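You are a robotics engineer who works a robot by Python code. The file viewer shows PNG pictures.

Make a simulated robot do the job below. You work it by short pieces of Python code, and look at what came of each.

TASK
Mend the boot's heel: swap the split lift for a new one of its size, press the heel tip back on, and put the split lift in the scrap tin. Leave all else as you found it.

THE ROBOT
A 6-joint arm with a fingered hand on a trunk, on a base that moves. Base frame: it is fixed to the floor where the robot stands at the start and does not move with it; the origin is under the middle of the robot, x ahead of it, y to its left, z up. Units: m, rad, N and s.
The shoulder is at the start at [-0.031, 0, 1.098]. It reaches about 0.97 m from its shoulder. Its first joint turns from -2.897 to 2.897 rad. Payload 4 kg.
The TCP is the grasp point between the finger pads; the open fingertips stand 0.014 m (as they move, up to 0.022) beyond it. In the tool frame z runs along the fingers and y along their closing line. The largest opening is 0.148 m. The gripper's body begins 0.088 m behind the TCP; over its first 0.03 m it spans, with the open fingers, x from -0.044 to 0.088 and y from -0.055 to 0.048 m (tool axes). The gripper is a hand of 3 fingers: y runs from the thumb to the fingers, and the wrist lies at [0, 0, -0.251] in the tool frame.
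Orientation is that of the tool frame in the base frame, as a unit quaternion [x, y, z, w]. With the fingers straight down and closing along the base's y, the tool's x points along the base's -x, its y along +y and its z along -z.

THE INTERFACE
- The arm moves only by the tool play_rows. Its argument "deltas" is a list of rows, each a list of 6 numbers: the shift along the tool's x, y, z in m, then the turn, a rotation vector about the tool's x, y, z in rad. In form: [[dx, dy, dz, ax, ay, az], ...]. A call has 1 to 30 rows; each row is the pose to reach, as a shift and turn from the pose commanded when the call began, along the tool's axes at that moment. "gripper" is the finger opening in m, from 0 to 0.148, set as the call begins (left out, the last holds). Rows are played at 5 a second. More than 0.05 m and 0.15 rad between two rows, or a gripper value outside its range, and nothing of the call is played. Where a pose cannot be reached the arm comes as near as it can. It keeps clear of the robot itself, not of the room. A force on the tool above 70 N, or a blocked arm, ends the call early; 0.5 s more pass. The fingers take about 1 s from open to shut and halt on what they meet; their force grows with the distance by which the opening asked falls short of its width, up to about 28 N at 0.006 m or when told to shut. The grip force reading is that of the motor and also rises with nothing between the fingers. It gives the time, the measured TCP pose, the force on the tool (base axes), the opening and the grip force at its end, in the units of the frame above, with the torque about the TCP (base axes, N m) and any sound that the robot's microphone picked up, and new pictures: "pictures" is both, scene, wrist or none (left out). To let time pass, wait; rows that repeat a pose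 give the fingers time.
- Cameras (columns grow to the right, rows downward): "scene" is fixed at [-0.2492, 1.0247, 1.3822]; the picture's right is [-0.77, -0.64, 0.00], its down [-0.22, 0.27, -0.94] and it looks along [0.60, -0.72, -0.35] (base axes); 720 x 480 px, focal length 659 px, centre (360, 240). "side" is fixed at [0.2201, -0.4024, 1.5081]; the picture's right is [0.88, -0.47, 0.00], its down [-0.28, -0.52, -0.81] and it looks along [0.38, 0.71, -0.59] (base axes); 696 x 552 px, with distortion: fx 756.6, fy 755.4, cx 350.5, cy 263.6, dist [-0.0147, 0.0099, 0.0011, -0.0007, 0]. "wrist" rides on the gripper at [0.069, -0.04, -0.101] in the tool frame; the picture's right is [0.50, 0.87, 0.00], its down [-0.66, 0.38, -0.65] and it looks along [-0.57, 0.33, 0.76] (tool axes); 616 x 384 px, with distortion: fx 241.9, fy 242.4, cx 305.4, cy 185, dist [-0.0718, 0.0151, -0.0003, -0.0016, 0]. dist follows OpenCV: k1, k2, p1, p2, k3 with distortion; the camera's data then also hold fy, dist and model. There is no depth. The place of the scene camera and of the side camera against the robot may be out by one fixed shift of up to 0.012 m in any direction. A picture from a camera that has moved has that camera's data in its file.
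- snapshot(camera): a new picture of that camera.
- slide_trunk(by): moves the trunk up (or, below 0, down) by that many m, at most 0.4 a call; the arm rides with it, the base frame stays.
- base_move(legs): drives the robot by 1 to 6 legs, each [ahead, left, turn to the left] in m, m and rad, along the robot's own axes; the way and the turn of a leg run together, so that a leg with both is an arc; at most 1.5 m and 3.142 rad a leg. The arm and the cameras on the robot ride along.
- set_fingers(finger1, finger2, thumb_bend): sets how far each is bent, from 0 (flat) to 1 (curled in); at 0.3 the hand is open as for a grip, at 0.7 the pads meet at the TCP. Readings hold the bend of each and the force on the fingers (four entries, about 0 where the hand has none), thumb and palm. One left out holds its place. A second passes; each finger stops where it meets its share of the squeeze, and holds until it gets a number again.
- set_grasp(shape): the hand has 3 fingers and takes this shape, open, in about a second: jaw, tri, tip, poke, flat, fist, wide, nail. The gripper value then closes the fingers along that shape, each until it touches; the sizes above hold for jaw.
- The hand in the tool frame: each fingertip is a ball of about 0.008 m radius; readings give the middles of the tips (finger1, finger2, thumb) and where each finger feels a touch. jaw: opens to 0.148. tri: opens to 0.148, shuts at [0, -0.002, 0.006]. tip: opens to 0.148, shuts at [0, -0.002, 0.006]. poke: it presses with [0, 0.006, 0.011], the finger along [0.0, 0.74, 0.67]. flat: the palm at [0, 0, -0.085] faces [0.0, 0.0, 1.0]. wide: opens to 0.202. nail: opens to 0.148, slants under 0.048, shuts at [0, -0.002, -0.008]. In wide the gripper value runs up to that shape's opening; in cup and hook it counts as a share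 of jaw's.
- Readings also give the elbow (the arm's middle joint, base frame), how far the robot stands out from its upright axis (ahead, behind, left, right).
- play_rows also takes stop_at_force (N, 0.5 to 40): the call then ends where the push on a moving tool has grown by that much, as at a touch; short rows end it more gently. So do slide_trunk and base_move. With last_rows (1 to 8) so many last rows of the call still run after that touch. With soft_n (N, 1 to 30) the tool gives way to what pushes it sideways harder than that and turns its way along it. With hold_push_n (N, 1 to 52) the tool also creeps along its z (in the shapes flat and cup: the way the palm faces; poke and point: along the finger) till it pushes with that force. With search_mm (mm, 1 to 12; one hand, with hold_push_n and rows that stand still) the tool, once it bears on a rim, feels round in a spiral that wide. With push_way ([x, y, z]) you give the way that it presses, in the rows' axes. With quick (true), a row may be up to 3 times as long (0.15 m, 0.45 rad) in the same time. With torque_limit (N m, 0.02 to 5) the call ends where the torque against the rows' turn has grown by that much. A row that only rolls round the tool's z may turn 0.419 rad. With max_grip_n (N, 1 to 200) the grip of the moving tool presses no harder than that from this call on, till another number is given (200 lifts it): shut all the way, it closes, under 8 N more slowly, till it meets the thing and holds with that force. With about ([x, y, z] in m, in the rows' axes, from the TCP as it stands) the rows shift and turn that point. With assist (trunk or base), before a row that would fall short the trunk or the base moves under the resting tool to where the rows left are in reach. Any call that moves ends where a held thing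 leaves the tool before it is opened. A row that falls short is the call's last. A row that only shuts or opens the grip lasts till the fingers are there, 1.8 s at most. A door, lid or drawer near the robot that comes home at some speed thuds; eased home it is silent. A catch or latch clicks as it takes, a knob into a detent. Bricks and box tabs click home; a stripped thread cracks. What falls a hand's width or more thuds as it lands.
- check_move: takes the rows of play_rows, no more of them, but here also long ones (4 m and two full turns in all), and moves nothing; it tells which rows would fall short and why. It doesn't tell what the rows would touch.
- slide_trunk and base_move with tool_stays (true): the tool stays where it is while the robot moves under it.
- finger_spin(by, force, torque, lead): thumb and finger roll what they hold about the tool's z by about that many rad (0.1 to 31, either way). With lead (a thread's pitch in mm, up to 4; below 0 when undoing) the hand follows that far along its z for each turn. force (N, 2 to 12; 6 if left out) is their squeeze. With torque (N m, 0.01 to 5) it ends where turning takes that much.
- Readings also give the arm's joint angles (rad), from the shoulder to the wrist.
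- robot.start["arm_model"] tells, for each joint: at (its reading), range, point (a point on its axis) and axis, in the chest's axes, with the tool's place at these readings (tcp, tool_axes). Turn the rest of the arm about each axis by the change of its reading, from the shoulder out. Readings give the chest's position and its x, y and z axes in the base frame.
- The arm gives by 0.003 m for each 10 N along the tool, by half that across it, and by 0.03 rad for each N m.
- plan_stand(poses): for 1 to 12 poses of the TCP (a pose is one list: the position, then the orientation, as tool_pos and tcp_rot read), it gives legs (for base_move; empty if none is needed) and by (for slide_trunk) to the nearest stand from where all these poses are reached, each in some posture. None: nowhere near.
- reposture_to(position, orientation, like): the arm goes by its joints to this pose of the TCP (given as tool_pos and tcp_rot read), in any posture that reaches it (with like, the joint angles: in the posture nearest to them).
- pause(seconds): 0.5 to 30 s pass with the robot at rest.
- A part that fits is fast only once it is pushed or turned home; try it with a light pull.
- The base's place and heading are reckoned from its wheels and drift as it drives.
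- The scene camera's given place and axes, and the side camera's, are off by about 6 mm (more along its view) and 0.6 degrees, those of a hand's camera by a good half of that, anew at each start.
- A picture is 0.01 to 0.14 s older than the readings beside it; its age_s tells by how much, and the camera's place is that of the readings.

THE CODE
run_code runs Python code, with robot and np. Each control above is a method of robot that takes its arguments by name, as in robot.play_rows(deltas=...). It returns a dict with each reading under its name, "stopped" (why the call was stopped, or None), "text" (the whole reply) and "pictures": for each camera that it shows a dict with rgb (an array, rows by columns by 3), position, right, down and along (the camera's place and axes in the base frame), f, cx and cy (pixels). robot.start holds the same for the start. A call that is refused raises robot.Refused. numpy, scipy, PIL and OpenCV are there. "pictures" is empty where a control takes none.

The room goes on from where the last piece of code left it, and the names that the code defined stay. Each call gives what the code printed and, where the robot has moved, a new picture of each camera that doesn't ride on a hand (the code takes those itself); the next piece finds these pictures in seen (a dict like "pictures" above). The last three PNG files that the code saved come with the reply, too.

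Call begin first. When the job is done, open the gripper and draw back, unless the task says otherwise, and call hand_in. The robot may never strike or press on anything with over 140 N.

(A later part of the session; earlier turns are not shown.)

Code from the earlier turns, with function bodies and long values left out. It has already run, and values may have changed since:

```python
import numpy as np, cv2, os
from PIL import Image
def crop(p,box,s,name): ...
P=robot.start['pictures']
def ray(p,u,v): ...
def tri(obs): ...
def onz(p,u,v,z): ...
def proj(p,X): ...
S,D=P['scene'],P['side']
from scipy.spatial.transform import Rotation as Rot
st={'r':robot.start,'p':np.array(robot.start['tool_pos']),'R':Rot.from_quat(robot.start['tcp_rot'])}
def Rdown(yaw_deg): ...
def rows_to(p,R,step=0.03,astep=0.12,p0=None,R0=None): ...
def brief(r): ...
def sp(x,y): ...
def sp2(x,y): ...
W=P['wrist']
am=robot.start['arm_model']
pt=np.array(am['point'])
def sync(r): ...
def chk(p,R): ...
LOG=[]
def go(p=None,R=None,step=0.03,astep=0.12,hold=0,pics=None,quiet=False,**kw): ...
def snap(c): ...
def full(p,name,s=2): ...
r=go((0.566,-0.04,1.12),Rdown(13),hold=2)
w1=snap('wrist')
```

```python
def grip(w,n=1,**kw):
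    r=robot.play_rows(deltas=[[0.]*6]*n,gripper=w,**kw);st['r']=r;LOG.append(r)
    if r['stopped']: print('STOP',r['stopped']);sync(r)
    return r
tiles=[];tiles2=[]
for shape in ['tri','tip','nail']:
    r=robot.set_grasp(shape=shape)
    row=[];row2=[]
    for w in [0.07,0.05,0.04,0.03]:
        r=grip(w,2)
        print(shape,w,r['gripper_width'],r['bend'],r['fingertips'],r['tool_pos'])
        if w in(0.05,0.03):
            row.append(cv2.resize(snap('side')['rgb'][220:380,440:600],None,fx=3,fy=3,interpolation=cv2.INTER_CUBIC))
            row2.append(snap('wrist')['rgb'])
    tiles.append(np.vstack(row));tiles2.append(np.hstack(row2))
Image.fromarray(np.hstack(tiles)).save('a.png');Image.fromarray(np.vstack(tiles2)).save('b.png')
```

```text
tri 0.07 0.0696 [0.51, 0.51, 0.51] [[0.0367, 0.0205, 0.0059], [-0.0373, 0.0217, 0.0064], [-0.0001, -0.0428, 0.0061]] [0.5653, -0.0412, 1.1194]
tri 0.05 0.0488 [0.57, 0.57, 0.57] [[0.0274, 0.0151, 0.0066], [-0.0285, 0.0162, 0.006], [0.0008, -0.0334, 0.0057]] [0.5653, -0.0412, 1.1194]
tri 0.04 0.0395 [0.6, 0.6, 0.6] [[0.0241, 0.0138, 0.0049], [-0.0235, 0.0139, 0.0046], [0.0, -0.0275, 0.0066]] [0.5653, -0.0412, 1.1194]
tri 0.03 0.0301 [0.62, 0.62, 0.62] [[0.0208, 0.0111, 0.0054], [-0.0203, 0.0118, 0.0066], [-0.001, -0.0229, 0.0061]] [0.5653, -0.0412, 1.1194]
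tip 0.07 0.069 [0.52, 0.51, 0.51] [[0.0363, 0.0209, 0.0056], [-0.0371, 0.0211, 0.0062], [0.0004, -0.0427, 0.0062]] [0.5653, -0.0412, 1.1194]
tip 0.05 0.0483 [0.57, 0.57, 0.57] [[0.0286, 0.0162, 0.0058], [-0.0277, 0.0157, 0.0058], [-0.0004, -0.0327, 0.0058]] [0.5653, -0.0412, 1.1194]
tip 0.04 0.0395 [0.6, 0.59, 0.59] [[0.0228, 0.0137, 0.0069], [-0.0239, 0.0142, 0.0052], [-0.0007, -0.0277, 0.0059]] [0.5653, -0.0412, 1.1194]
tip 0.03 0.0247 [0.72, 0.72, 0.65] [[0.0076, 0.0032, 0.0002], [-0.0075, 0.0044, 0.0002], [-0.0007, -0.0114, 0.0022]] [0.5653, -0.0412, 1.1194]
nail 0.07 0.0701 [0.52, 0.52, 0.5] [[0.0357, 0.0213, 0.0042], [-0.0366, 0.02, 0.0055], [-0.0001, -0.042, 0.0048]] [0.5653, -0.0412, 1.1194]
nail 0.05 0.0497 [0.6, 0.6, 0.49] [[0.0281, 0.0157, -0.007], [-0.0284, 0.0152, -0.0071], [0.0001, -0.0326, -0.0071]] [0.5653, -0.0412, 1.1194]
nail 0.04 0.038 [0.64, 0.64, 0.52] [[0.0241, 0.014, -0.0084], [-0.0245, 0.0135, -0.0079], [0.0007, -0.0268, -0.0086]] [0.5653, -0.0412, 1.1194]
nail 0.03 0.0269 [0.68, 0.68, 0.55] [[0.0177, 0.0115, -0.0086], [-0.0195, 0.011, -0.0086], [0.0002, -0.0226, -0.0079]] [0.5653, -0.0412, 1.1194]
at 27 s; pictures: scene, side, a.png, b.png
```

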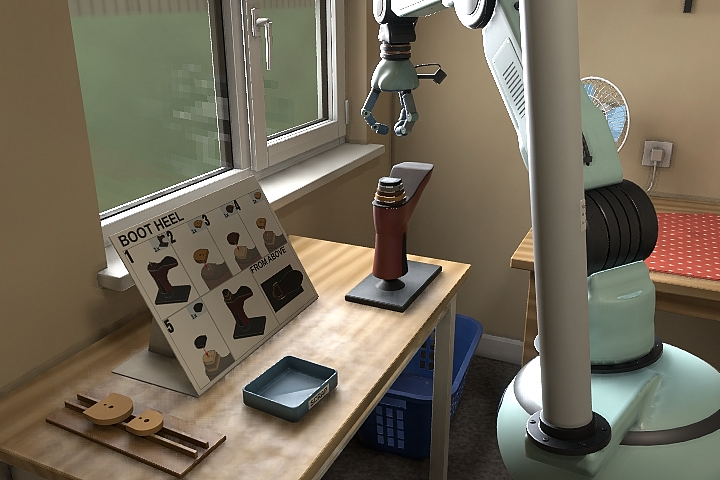

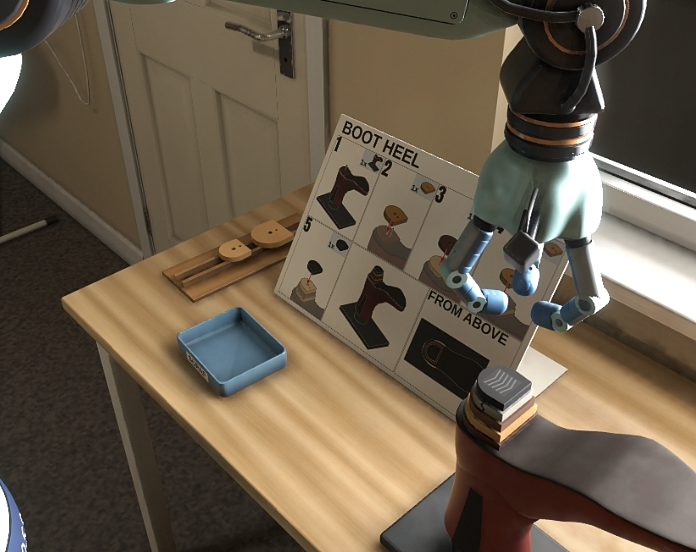

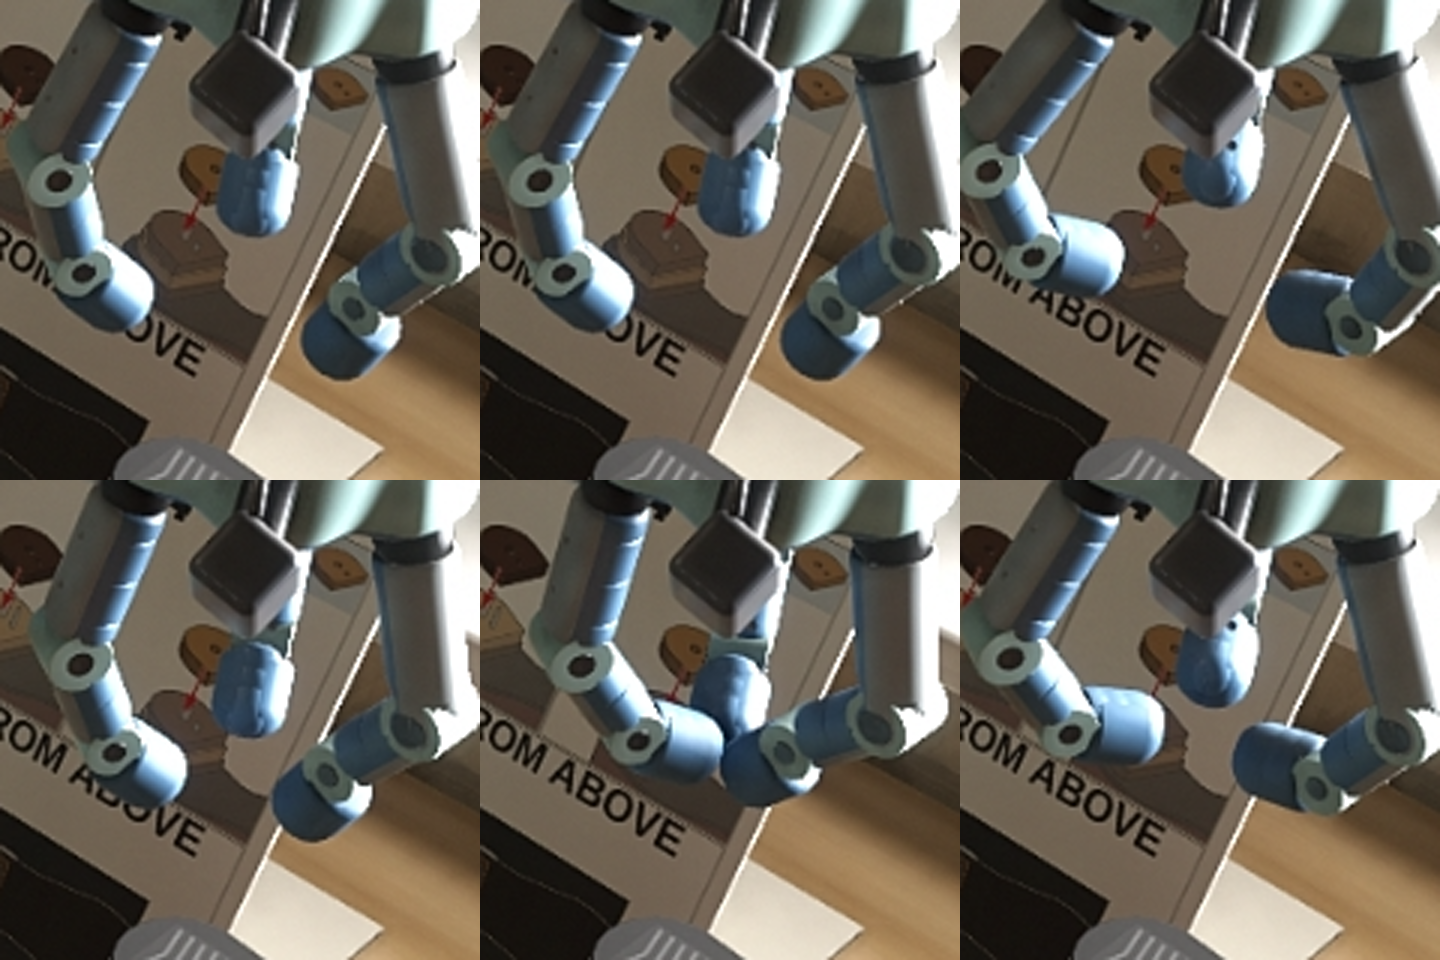

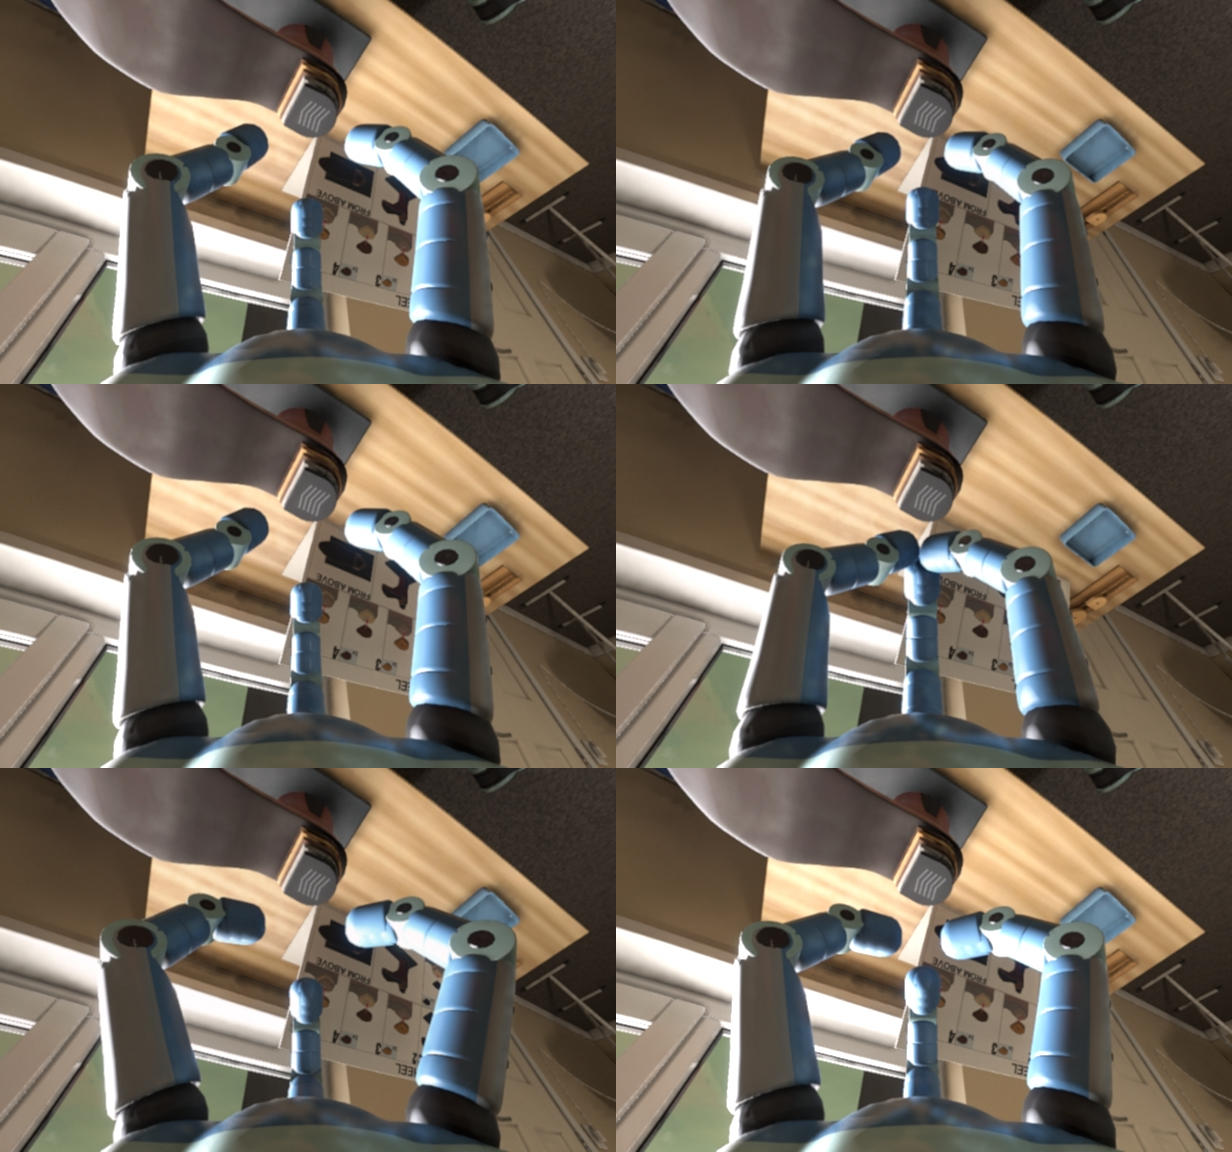

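```python
r=robot.set_grasp(shape='tri');r=grip(0.148,2)
V=[]
def view(tag):
    w=snap('wrist');w=dict(w);w['tool_pos']=np.array(st['r']['tool_pos']);w['tcp_rot']=np.array(st['r']['tcp_rot']);w['cmd']=(st['p'].copy(),st['R']);w['tag']=tag;w['tips']=np.array(st['r']['fingertips']);V.append(w);return w
H0=np.array([0.567,-0.037,1.0205])
def around(p,X,half=50,s=5):
    u,v=proj(p,X)[0];x0=int(round(u))-half;y0=int(round(v))-half
    im=cv2.copyMakeBorder(p['rgb'],200,200,200,200,cv2.BORDER_CONSTANT)
    return cv2.resize(im[y0+200:y0+200+2*half,x0+200:x0+200+2*half],None,fx=s,fy=s,interpolation=cv2.INTER_CUBIC),(x0,y0)
tl=[]
for yaw in [13,-32,-77,-122,-167,50]:
    if yaw==50: go((0.566,-0.04,1.06),Rdown(-60),quiet=True)
    go((0.566,-0.04,1.06),Rdown(yaw),hold=2)
    w=view('heel%d'%yaw);tl.append(around(w,H0-[0,0,0.01],60,4)[0])
Image.fromarray(np.vstack([np.hstack(tl[:3]),np.hstack(tl[3:])])).save('a.png')
```

```text
pos [0.5647, -0.0413, 1.0593] err mm [-1.3 -1.3 -0.7] rot err deg [ 0.01 -0.11 -0.14] F [-0.5, -0.3, -0.3] M [-0.02, -0.04, 0.0] w 0.1477 g 0.0 ff [0.1, 0.1, 0.1, 0.1, 0.0, 0.0] stop None []
pos [0.5668, -0.0403, 1.0595] err mm [ 0.8 -0.3 -0.5] rot err deg [ 0.14  0.08 -0.27] F [0.7, 0.3, 0.2] M [-0.03, 0.0, 0.01] w 0.1477 g 0.1 ff [0.0, 0.0, 0.1, 0.1, 0.0, 0.1] stop None []
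pos [0.5668, -0.0403, 1.0595] err mm [ 0.8 -0.3 -0.5] rot err deg [ 0.25 -0.05  0.24] F [0.3, 0.6, -0.4] M [-0.01, 0.01, 0.02] w 0.1477 g 0.1 ff [0.0, 0.1, 0.1, 0.0, 0.0, 0.0] stop None []
pos [0.5668, -0.0402, 1.0595] err mm [ 0.8 -0.2 -0.5] rot err deg [ 0.06 -0.1   0.05] F [0.7, -0.5, 0.4] M [-0.02, 0.03, 0.04] w 0.1477 g 0.1 ff [0.0, 0.1, 0.0, 0.0, 0.0, 0.0] stop None []
pos [0.5647, -0.039, 1.0598] err mm [-1.3  1.  -0.2] rot err deg [0.11 0.01 0.1 ] F [-0.4, 0.4, -0.4] M [0.0, 0.0, 0.01] w 0.1477 g 0.1 ff [0.0, 0.0, 0.0, 0.0, 0.0, 0.0] stop None []
pos [0.5644, -0.0393, 1.0615] err mm [-1.6  0.7  1.5] rot err deg [0.16 0.2  0.05] F [-0.3, 0.1, 0.7] M [0.04, -0.01, 0.0] w 0.1477 g 0.1 ff [0.0, 0.0, 0.1, 0.0, 0.1, 0.0] stop None []
at 45 s; pictures: scene, side, a.png
```

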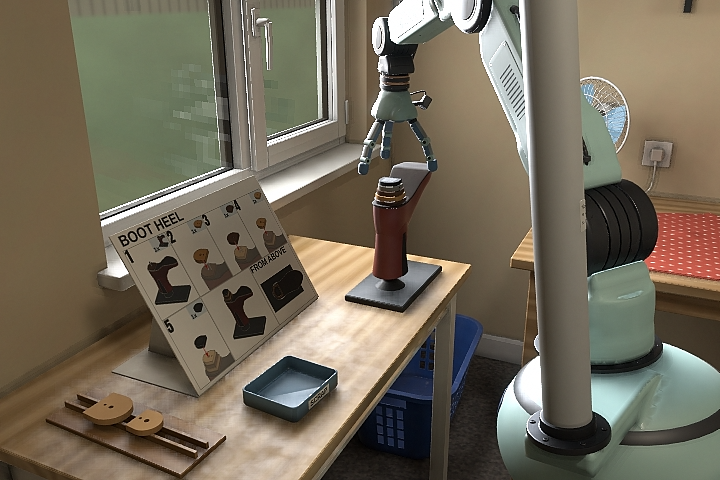

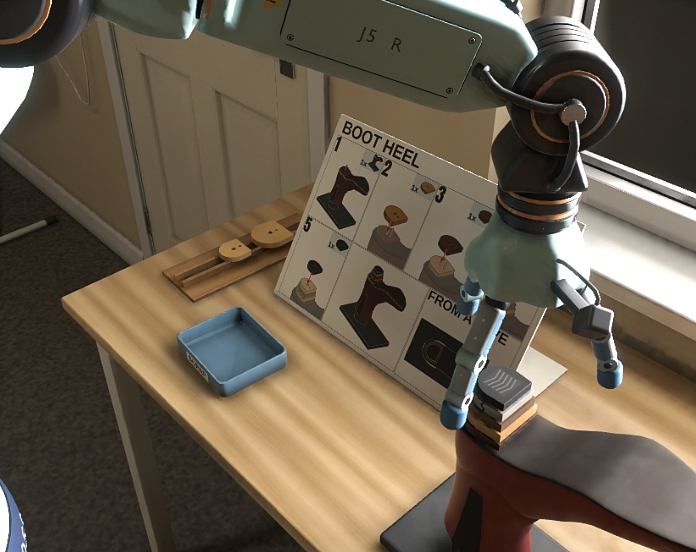

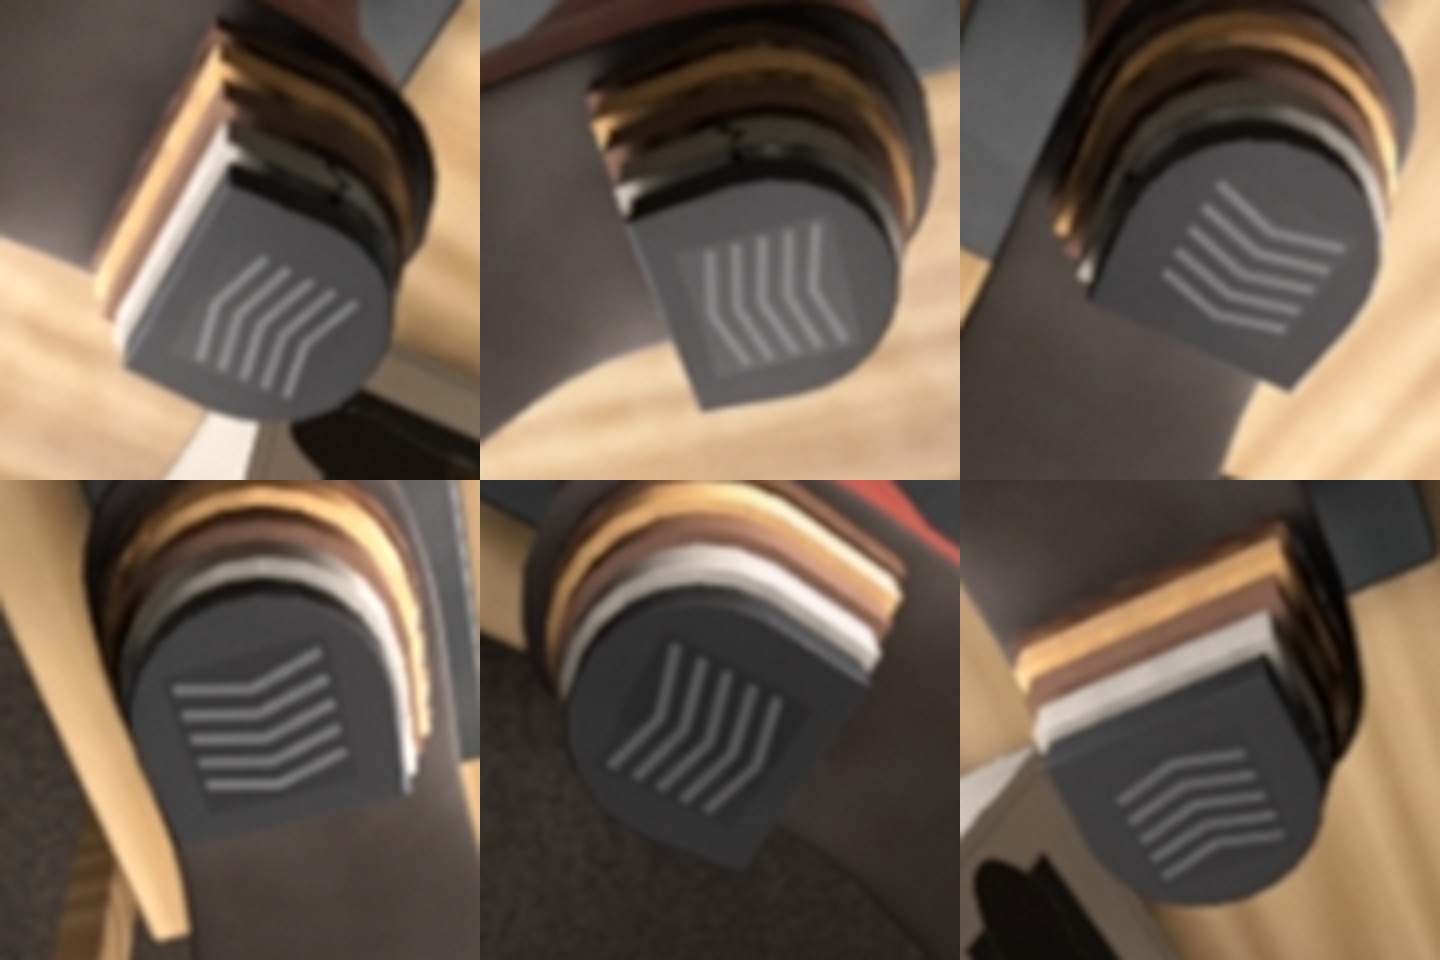

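```python
def tilt(yaw,ax,deg): return Rot.from_rotvec(np.radians(deg)*np.array(ax,float))*Rdown(yaw)
poses=[((0.566,-0.04,1.10),Rdown(13)),((0.566,-0.04,1.15),Rdown(13)),((0.60,-0.04,1.08),Rdown(13)),((0.53,-0.07,1.08),Rdown(13)),
((0.55,-0.04,1.085),tilt(13,(0,1,0),-20)),((0.566,-0.02,1.085),tilt(13,(1,0,0),-20)),((0.575,-0.04,1.085),tilt(13,(0,1,0),15)),((0.566,-0.055,1.09),tilt(13,(1,0,0),15)),((0.566,-0.04,1.08),Rdown(13)),((0.566,-0.04,1.045),Rdown(13))]
tl=[]
for i,(p,R) in enumerate(poses):
    t=chk(p,R)
    if not t.startswith('every'): print(i,t);continue
    go(p,R,hold=2);w=view('cal%d'%i);tl.append(around(w,H0-[0,0,0.01],60,3)[0])
while len(tl)<10: tl.append(tl[0]*0)
Image.fromarray(np.vstack([np.hstack(tl[:5]),np.hstack(tl[5:])])).save('a.png')
```

```text
pos [0.5653, -0.04, 1.1005] err mm [-0.7  0.   0.5] rot err deg [ 0.01 -0.11 -0.03] F [1.1, 0.2, 0.3] M [0.0, 0.03, 0.01] w 0.1477 g 0.1 ff [0.1, 0.0, 0.0, 0.1, 0.0, 0.0] stop None []
pos [0.5662, -0.0406, 1.1509] err mm [ 0.2 -0.6  0.9] rot err deg [ 0.01 -0.11  0.1 ] F [0.2, 0.2, 0.1] M [0.0, -0.01, 0.0] w 0.1477 g 0.1 ff [0.1, 0.1, 0.0, 0.0, 0.0, 0.0] stop None []
pos [0.5995, -0.0397, 1.081] err mm [-0.5  0.3  1. ] rot err deg [0.11 0.01 0.1 ] F [-1.2, 0.9, -0.3] M [-0.04, -0.02, 0.02] w 0.1477 g 0.0 ff [0.1, 0.0, 0.0, 0.0, 0.0, 0.0] stop None []
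pos [0.5295, -0.0701, 1.0791] err mm [-0.5 -0.1 -0.9] rot err deg [ 0.01 -0.11  0.1 ] F [-0.5, -0.3, 0.3] M [0.0, 0.0, -0.02] w 0.1477 g 0.0 ff [0.0, 0.1, 0.0, 0.0, 0.0, 0.0] stop None []
pos [0.5484, -0.0403, 1.086] err mm [-1.6 -0.3  1. ] rot err deg [ 0.04 -0.16  0.3 ] F [-0.6, 0.2, -0.8] M [0.0, -0.01, -0.01] w 0.1477 g 0.1 ff [0.0, 0.1, 0.0, 0.0, 0.0, 0.0] stop None []
pos [0.5651, -0.0211, 1.0862] err mm [-0.9 -1.1  1.2] rot err deg [-0.06  0.06  0.17] F [0.5, -0.1, -0.8] M [-0.01, -0.01, -0.01] w 0.1477 g 0.1 ff [0.1, 0.1, 0.0, 0.0, 0.0, 0.0] stop None []
pos [0.5755, -0.04, 1.0855] err mm [0.5 0.  0.5] rot err deg [0.13 0.27 0.19] F [-0.2, -0.2, -0.5] M [-0.04, -0.01, -0.02] w 0.1477 g 0.0 ff [0.0, 0.0, 0.0, 0.1, 0.1, 0.0] stop None []
pos [0.5671, -0.0546, 1.0903] err mm [1.1 0.4 0.3] rot err deg [ 0.04 -0.05  0.2 ] F [-0.5, 0.0, -0.4] M [-0.02, 0.01, 0.04] w 0.1477 g 0.1 ff [0.1, 0.1, 0.0, 0.1, 0.0, 0.0] stop None []
pos [0.5655, -0.0403, 1.0802] err mm [-0.5 -0.3  0.2] rot err deg [0.34 0.04 0.21] F [0.1, 0.0, 0.2] M [-0.02, -0.01, 0.01] w 0.1477 g 0.1 ff [0.1, 0.1, 0.0, 0.1, 0.0, 0.1] stop None []
pos [0.5659, -0.0392, 1.0435] err mm [-0.1  0.8 -1.5] rot err deg [0.34 0.04 0.21] F [-0.5, -0.2, 0.2] M [-0.01, -0.01, 0.0] w 0.1477 g 0.1 ff [0.1, 0.0, 0.1, 0.1, 0.0, 0.0] stop None []
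at 57 s; pictures: scene, side, a.png
```

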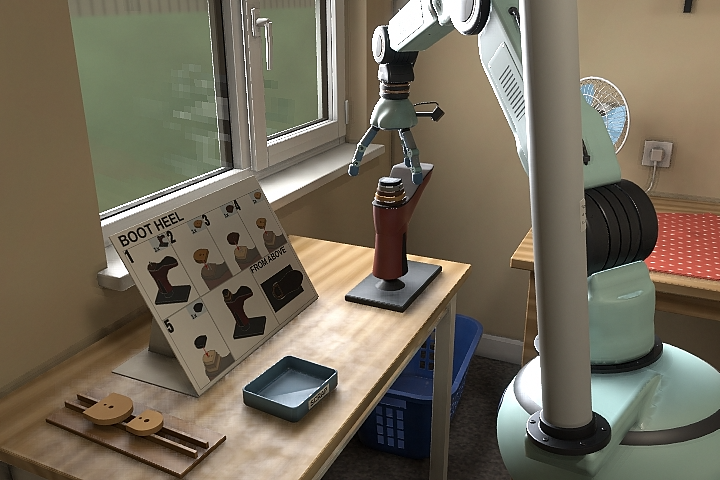

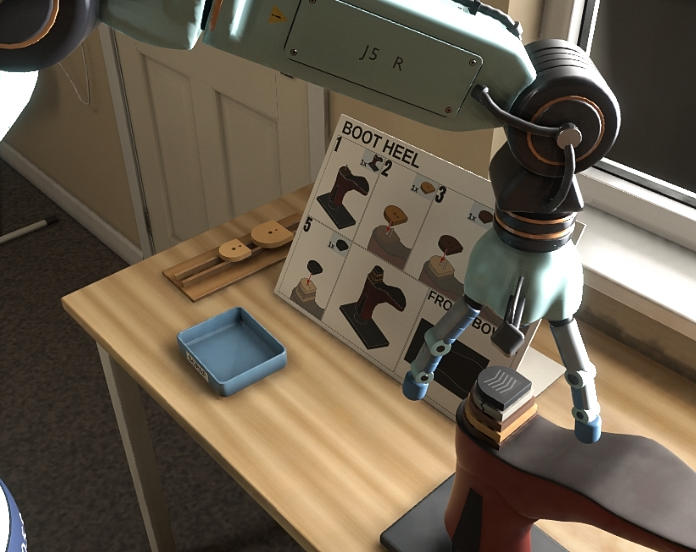

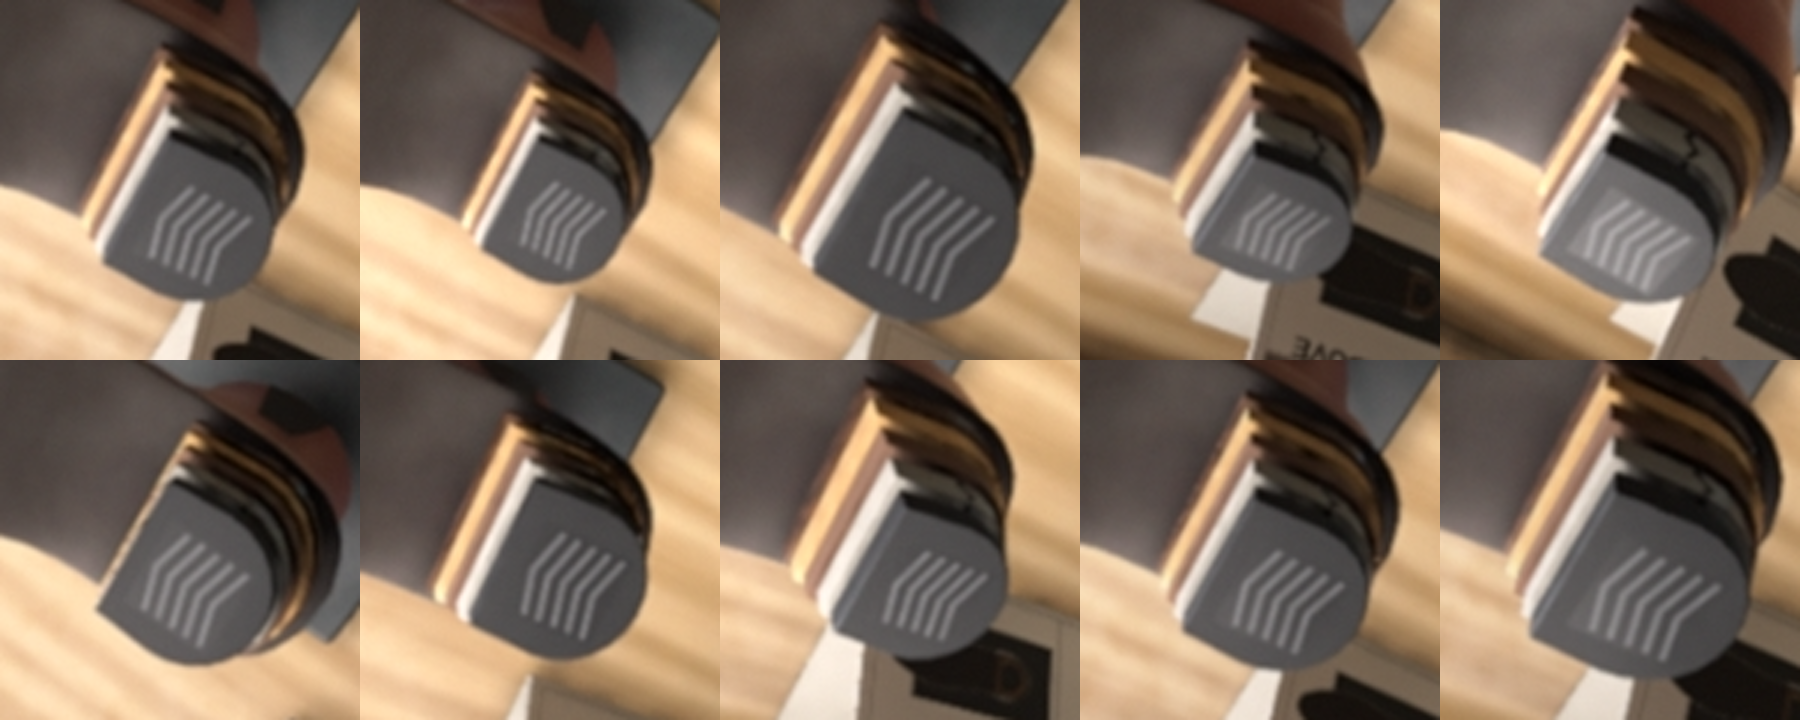

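```python
from scipy.optimize import least_squares
# nominal mount
ms=[];
for w in V:
    Rt=Rot.from_quat(w['tcp_rot']);Rc=np.stack([w['right'],w['down'],w['along']],1)
    ms.append(np.r_[Rt.inv().apply(w['position']-w['tool_pos']),(Rt.inv()*Rot.from_matrix(Rc)).as_rotvec()])
ms=np.array(ms);print(ms.mean(0),ms.std(0))
M_p=ms.mean(0)[:3];M_R=Rot.from_rotvec(ms.mean(0)[3:])
def toolpose(w,mode='read'):
    Rc=Rot.from_matrix(np.stack([w['right'],w['down'],w['along']],1));Rt=Rc*M_R.inv();pt=w['position']-Rt.apply(M_p)
    if mode=='cmd': return w['cmd']
    return pt,Rt
def cam(w,c,mode='read',e=None):
    pt,Rt=toolpose(w,mode)
    if e is not None: pt=pt+e[:3];Rt=Rot.from_rotvec(e[3:6])*Rt
    Rc=(Rt*M_R*Rot.from_rotvec(c[3:6])).as_matrix()
    q=dict(w);q.update(position=pt+Rt.apply(M_p+c[:3]),right=Rc[:,0],down=Rc[:,1],along=Rc[:,2]);return q
def warp(p,C,yaw,half=0.03,res=0.0002):
    n=int(round(2*half/res));g=(np.arange(n)-(n-1)/2)*res
    a=np.radians(yaw);ex=np.array([np.cos(a),np.sin(a),0]);ey=np.array([-np.sin(a),np.cos(a),0])
    X=np.array(C)+g[None,:,None]*ex-g[:,None,None]*ey
    uv=proj(p,X.reshape(-1,3)).reshape(n,n,2).astype(np.float32)
    return cv2.remap(p['rgb'],uv[...,0],uv[...,1],cv2.INTER_CUBIC),uv
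def hp(im):
    g=cv2.cvtColor(im,cv2.COLOR_RGB2GRAY).astype(np.float32);return cv2.GaussianBlur(g,(0,0),1.5)-cv2.GaussianBlur(g,(0,0),8)
c0=np.zeros(6)
tl=[warp(cam(w,c0),H0,13)[0] for w in V]
Image.fromarray(np.vstack([np.hstack(tl[i*4:i*4+4]) for i in range(4)])).save('a.png')
```

```text
[ 0.069  -0.039  -0.1011 -0.6456 -0.3727  1.0013] [0.0012 0.0012 0.0008 0.0012 0.0016 0.0011]
at 57 s; pictures: a.png
```

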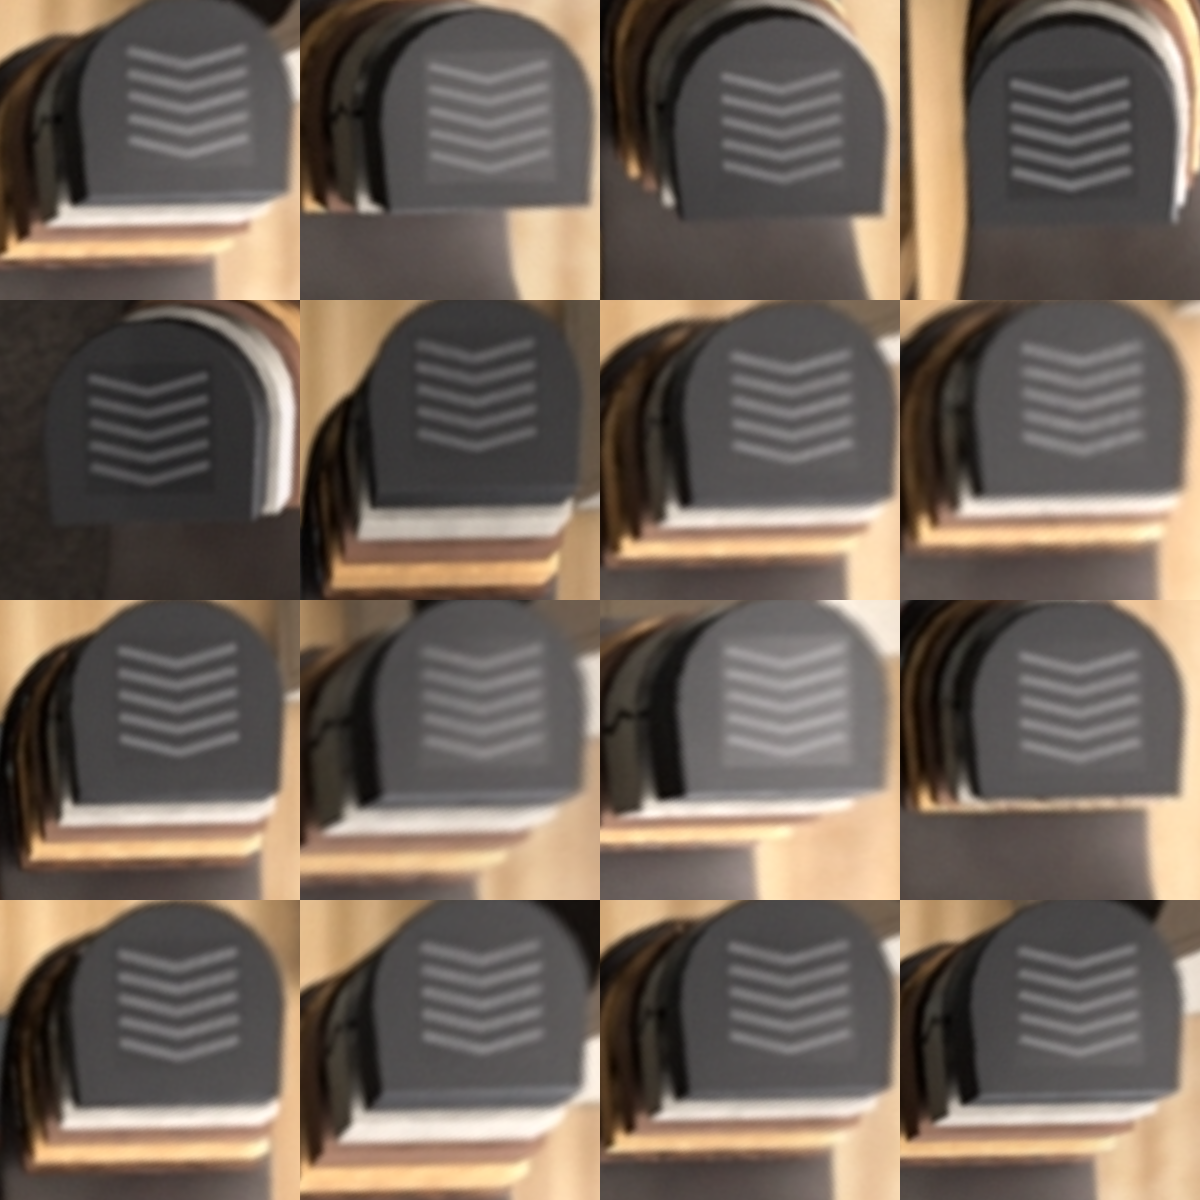

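```python
def toolpose(w,mode='cmd'):
    if mode=='cmd': return w['cmd']
    if mode=='tool': return w['tool_pos'],Rot.from_quat(w['tcp_rot'])
    Rc=Rot.from_matrix(np.stack([w['right'],w['down'],w['along']],1));Rt=Rc*M_R.inv();pt=w['position']-Rt.apply(M_p)
    if mode=='read': return pt,Rt
    if mode=='avg': return (pt+w['tool_pos']+w['cmd'][0])/3,Rot.concatenate([Rt,Rot.from_quat(w['tcp_rot']),w['cmd'][1]]).mean()
ref,uvr=warp(cam(V[2],c0),H0,13)
cx,cy=182,130;hw=68
T=hp(ref)[cy-hw:cy+hw,cx-hw:cx+hw]
loc=np.array([[hw-55,hw-55],[hw+55,hw-55],[hw+55,hw+45],[hw-55,hw+45]],float)
def match(p,C=H0,yaw=13):
    im,uv=warp(p,C,yaw,half=0.04);g=hp(im)
    m=cv2.matchTemplate(g,T,cv2.TM_CCOEFF_NORMED);_,mv,_,ml=cv2.minMaxLoc(m)
    Wm=np.array([[1,0,ml[0]],[0,1,ml[1]]],np.float32)
    cc,Wm=cv2.findTransformECC(T,g,Wm,cv2.MOTION_AFFINE,(3,100,1e-6),None,1)
    q=(loc@Wm[:,:2].T+Wm[:,2]).astype(np.float32)
    return np.stack([cv2.remap(uv[...,k],q[None,:,0],q[None,:,1],cv2.INTER_LINEAR)[0] for k in(0,1)],1),cc
OB=[match(cam(w,c0)) for w in V];print([round(o[1],2) for o in OB])
L0=np.array([onz(cam(V[2],c0),u,v,H0[2]) for u,v in OB[2][0]])
for mode in ['read','tool','cmd','avg']:
    def f(x):
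        Pn=np.c_[x[6:14].reshape(4,2),np.full(4,x[14])]
        return np.r_[np.concatenate([(proj(cam(w,x[:6],mode),Pn)-o[0]).ravel() for w,o in zip(V,OB)]),x[:3]/0.004*0.7,x[3:6]/0.006*0.7]
    s=least_squares(f,np.r_[c0,L0[:,:2].ravel(),H0[2]],x_scale=0.001)
    res=s.fun[:-6].reshape(len(V),4,2)
    print(mode,'rms',np.sqrt((res**2).mean()),'mount',s.x[:3]*1000,np.degrees(s.x[3:6]),'centre',s.x[6:14].reshape(4,2).mean(0),s.x[14])
    print(np.round(res.mean(1).T,1))
    globals()['fit_'+mode]=s.x
```

```text
[0.99, 0.99, 1.0, 0.99, 0.99, 0.99, 0.99, 0.98, 0.99, 0.98, 0.97, 0.99, 0.99, 0.98, 0.99, 0.99]
read rms 0.8131511446936427 mount [ 1.849  -2.5039 -0.5944] [ 0.1305  0.1518 -0.0115] centre [ 0.569  -0.0291] 1.0221648568131372
[[ 0.8  0.3 -0.4 -1.   0.5  1.   2.1 -0.8 -0.7 -0.2 -0.5  0.1  0.3 -0.6 -0.1 -0.8]
 [-0.8 -0.2  0.6  0.3 -1.3 -0.4 -1.1 -0.2  0.8  0.5  0.5  0.4  0.7  0.8 -1.7  1.2]]
tool rms 0.9377730708687735 mount [ 3.8335 -3.105  -2.0486] [-0.282  -0.3431  0.0165] centre [ 0.5698 -0.0303] 1.0228148696586217
[[-0.3  1.  -0.4 -1.5  2.2 -1.9 -0.8  0.1 -0.8  0.1  0.1  0.2  1.   0.2  0.1  0.7]
 [ 0.1 -1.2 -1.1 -0.2  1.1 -1.3 -0.1 -0.1  1.   1.1  0.4  1.  -0.9 -1.2  0.2  1.2]]
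cmd rms 0.6621192166839672 mount [ 3.4271 -0.7469  0.143 ] [-0.1514 -0.9032 -0.1948] centre [ 0.5702 -0.0306] 1.0222480919567147
[[-1.3  0.2  0.3  0.2 -0.1 -0.1 -0.6 -0.3  0.2  0.2  0.8 -0.5  0.6 -0.7  0.2  0.8]
 [-2.4 -0.1 -0.2 -0.3  0.8  0.3 -0.3  0.1  1.   0.8 -0.  -0.3 -0.1  0.1 -0.1  0.8]]
avg rms 0.4988244717785085 mount [ 2.801  -1.9795 -0.5743] [-0.0684 -0.3642 -0.0644] centre [ 0.5697 -0.03  ] 1.0224320483680274
[[-0.3  0.5 -0.2 -0.7  0.9 -0.4  0.2 -0.3 -0.4  0.   0.1 -0.1  0.6 -0.4  0.   0.2]
 [-1.  -0.5 -0.2 -0.1  0.2 -0.5 -0.5 -0.1  0.8  0.9  0.3  0.4 -0.1 -0.1 -0.5  1.1]]
at 57 s; pictures: none, as the robot has not moved
```

```python
CM=fit_avg[:6].copy();CH=np.c_[fit_avg[6:14].reshape(4,2),np.full(4,fit_avg[14])];ZT=fit_avg[14]
def refine(w,ob):
    f=lambda e:np.r_[(proj(cam(w,CM,'avg',e),CH)-ob).ravel()/0.15,e[:3]/0.0005,e[3:]/0.002]
    return least_squares(f,np.zeros(6),x_scale=0.001).x
VC=[cam(w,CM,'avg',refine(w,o[0])) for w,o in zip(V,OB)]
Cc=np.array([0.570,-0.031,ZT])
ims=[warp(p,Cc,14.5,half=0.03,res=0.0001)[0] for p in VC]
def grid(im,res=0.0001,stepmm=5):
    im=im.copy();n=im.shape[0];c=(n-1)/2
    k=int(c*res*1000//stepmm)
    for i in range(-k,k+1):
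        x=int(round(c+i*stepmm/1000/res))
        for j in range(-k,k+1):
            y=int(round(c+j*stepmm/1000/res));cv2.circle(im,(x,y),2 if i and j else 3,(255,0,0) if i and j else (0,255,0),-1)
    return im
Image.fromarray(np.vstack([np.hstack([grid(ims[i]) for i in (1,2)]),np.hstack([grid(ims[i]) for i in (3,11)])])).save('a.png')
def warpv(p,C,ex,ey,hx,hy,res=0.0001):
    gx=np.arange(-hx,hx+1e-9,res);gy=np.arange(-hy,hy+1e-9,res)
    X=np.array(C)+gx[None,:,None]*ex-gy[:,None,None]*ey
    uv=proj(p,X.reshape(-1,3)).reshape(len(gy),len(gx),2).astype(np.float32)
    return cv2.remap(p['rgb'],uv[...,0],uv[...,1],cv2.INTER_CUBIC)
```

```text
at 57 s; pictures: a.png
```

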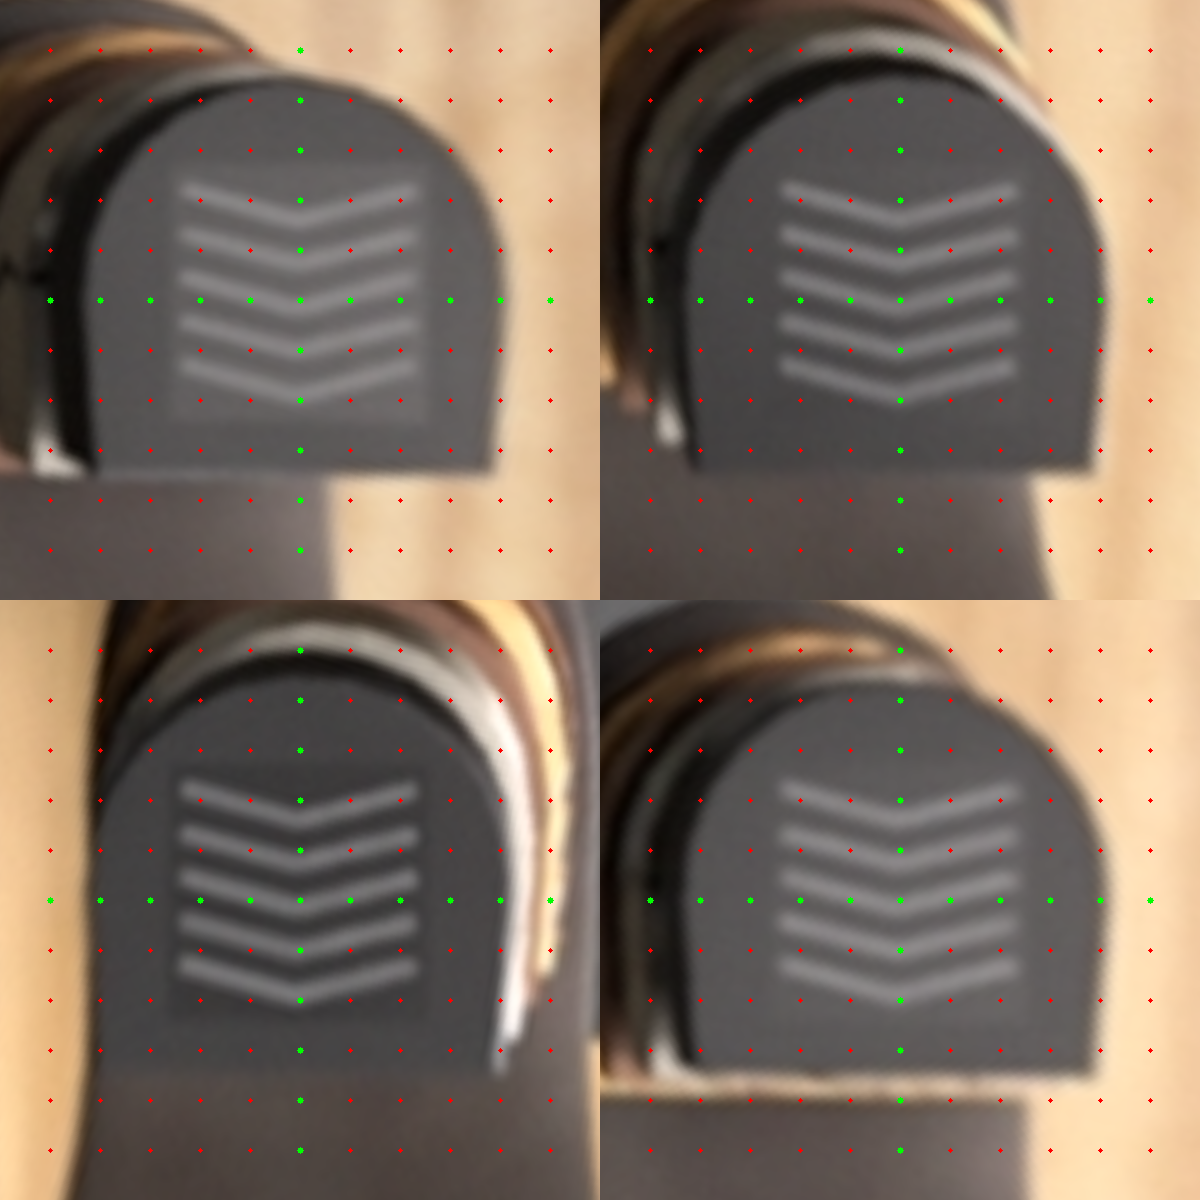

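```python
YAW=14.5
def axes(yaw):
    a=np.radians(yaw);return np.array([np.cos(a),np.sin(a),0]),np.array([-np.sin(a),np.cos(a),0])
EX,EY=axes(YAW);EZ=np.array([0,0,1.])
HC=Cc+EY*0.0012-EX*0.0001   # circle centre, top of tip
print(HC)
def outline(r,fl,n=24,k=0.945):
    t=np.linspace(0,np.pi,n);return np.vstack([[r*k,-fl],np.c_[r*np.cos(t),r*np.sin(t)],[-r*k,-fl],[r*k,-fl]])
def draw(p,X,layers,half=55,s=8,C=None,yaw=None):
    im,(x0,y0)=around(p,X,half,s);im=im.copy()
    C=HC if C is None else C;ex,ey=axes(YAW if yaw is None else yaw)
    for r,fl,dz,col in layers:
        o=outline(r,fl);Pw=C+o[:,:1]*ex+o[:,1:]*ey+EZ*dz
        uv=(proj(p,Pw)-[x0,y0]+0.5)*s-0.5
        cv2.polylines(im,[np.round(uv*16).astype(np.int32)],False,col,1,cv2.LINE_AA,4)
    return im
lay=[(0.021,0.0186,0,(255,0,0)),(0.021,0.0186,-0.008,(255,0,0)),(0.023,0.0205,-0.008,(0,255,0)),(0.023,0.0205,-0.017,(0,255,0)),(0.0255,0.0225,-0.017,(0,200,255)),(0.0255,0.0225,-0.026,(0,200,255))]
tl=[draw(VC[i],HC-[0,0,0.012],lay,45,7) for i in (10,13,5,4)]
Image.fromarray(np.vstack([np.hstack(tl[:2]),np.hstack(tl[2:])])).save('a.png')
tl=[draw(VC[i],HC-[0,0,0.012],[],45,7) for i in (10,13,5,4)]
Image.fromarray(np.vstack([np.hstack(tl[:2]),np.hstack(tl[2:])])).save('b.png')
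```

```text
[ 0.5696 -0.0299  1.0224]
at 57 s; pictures: a.png, b.png
```

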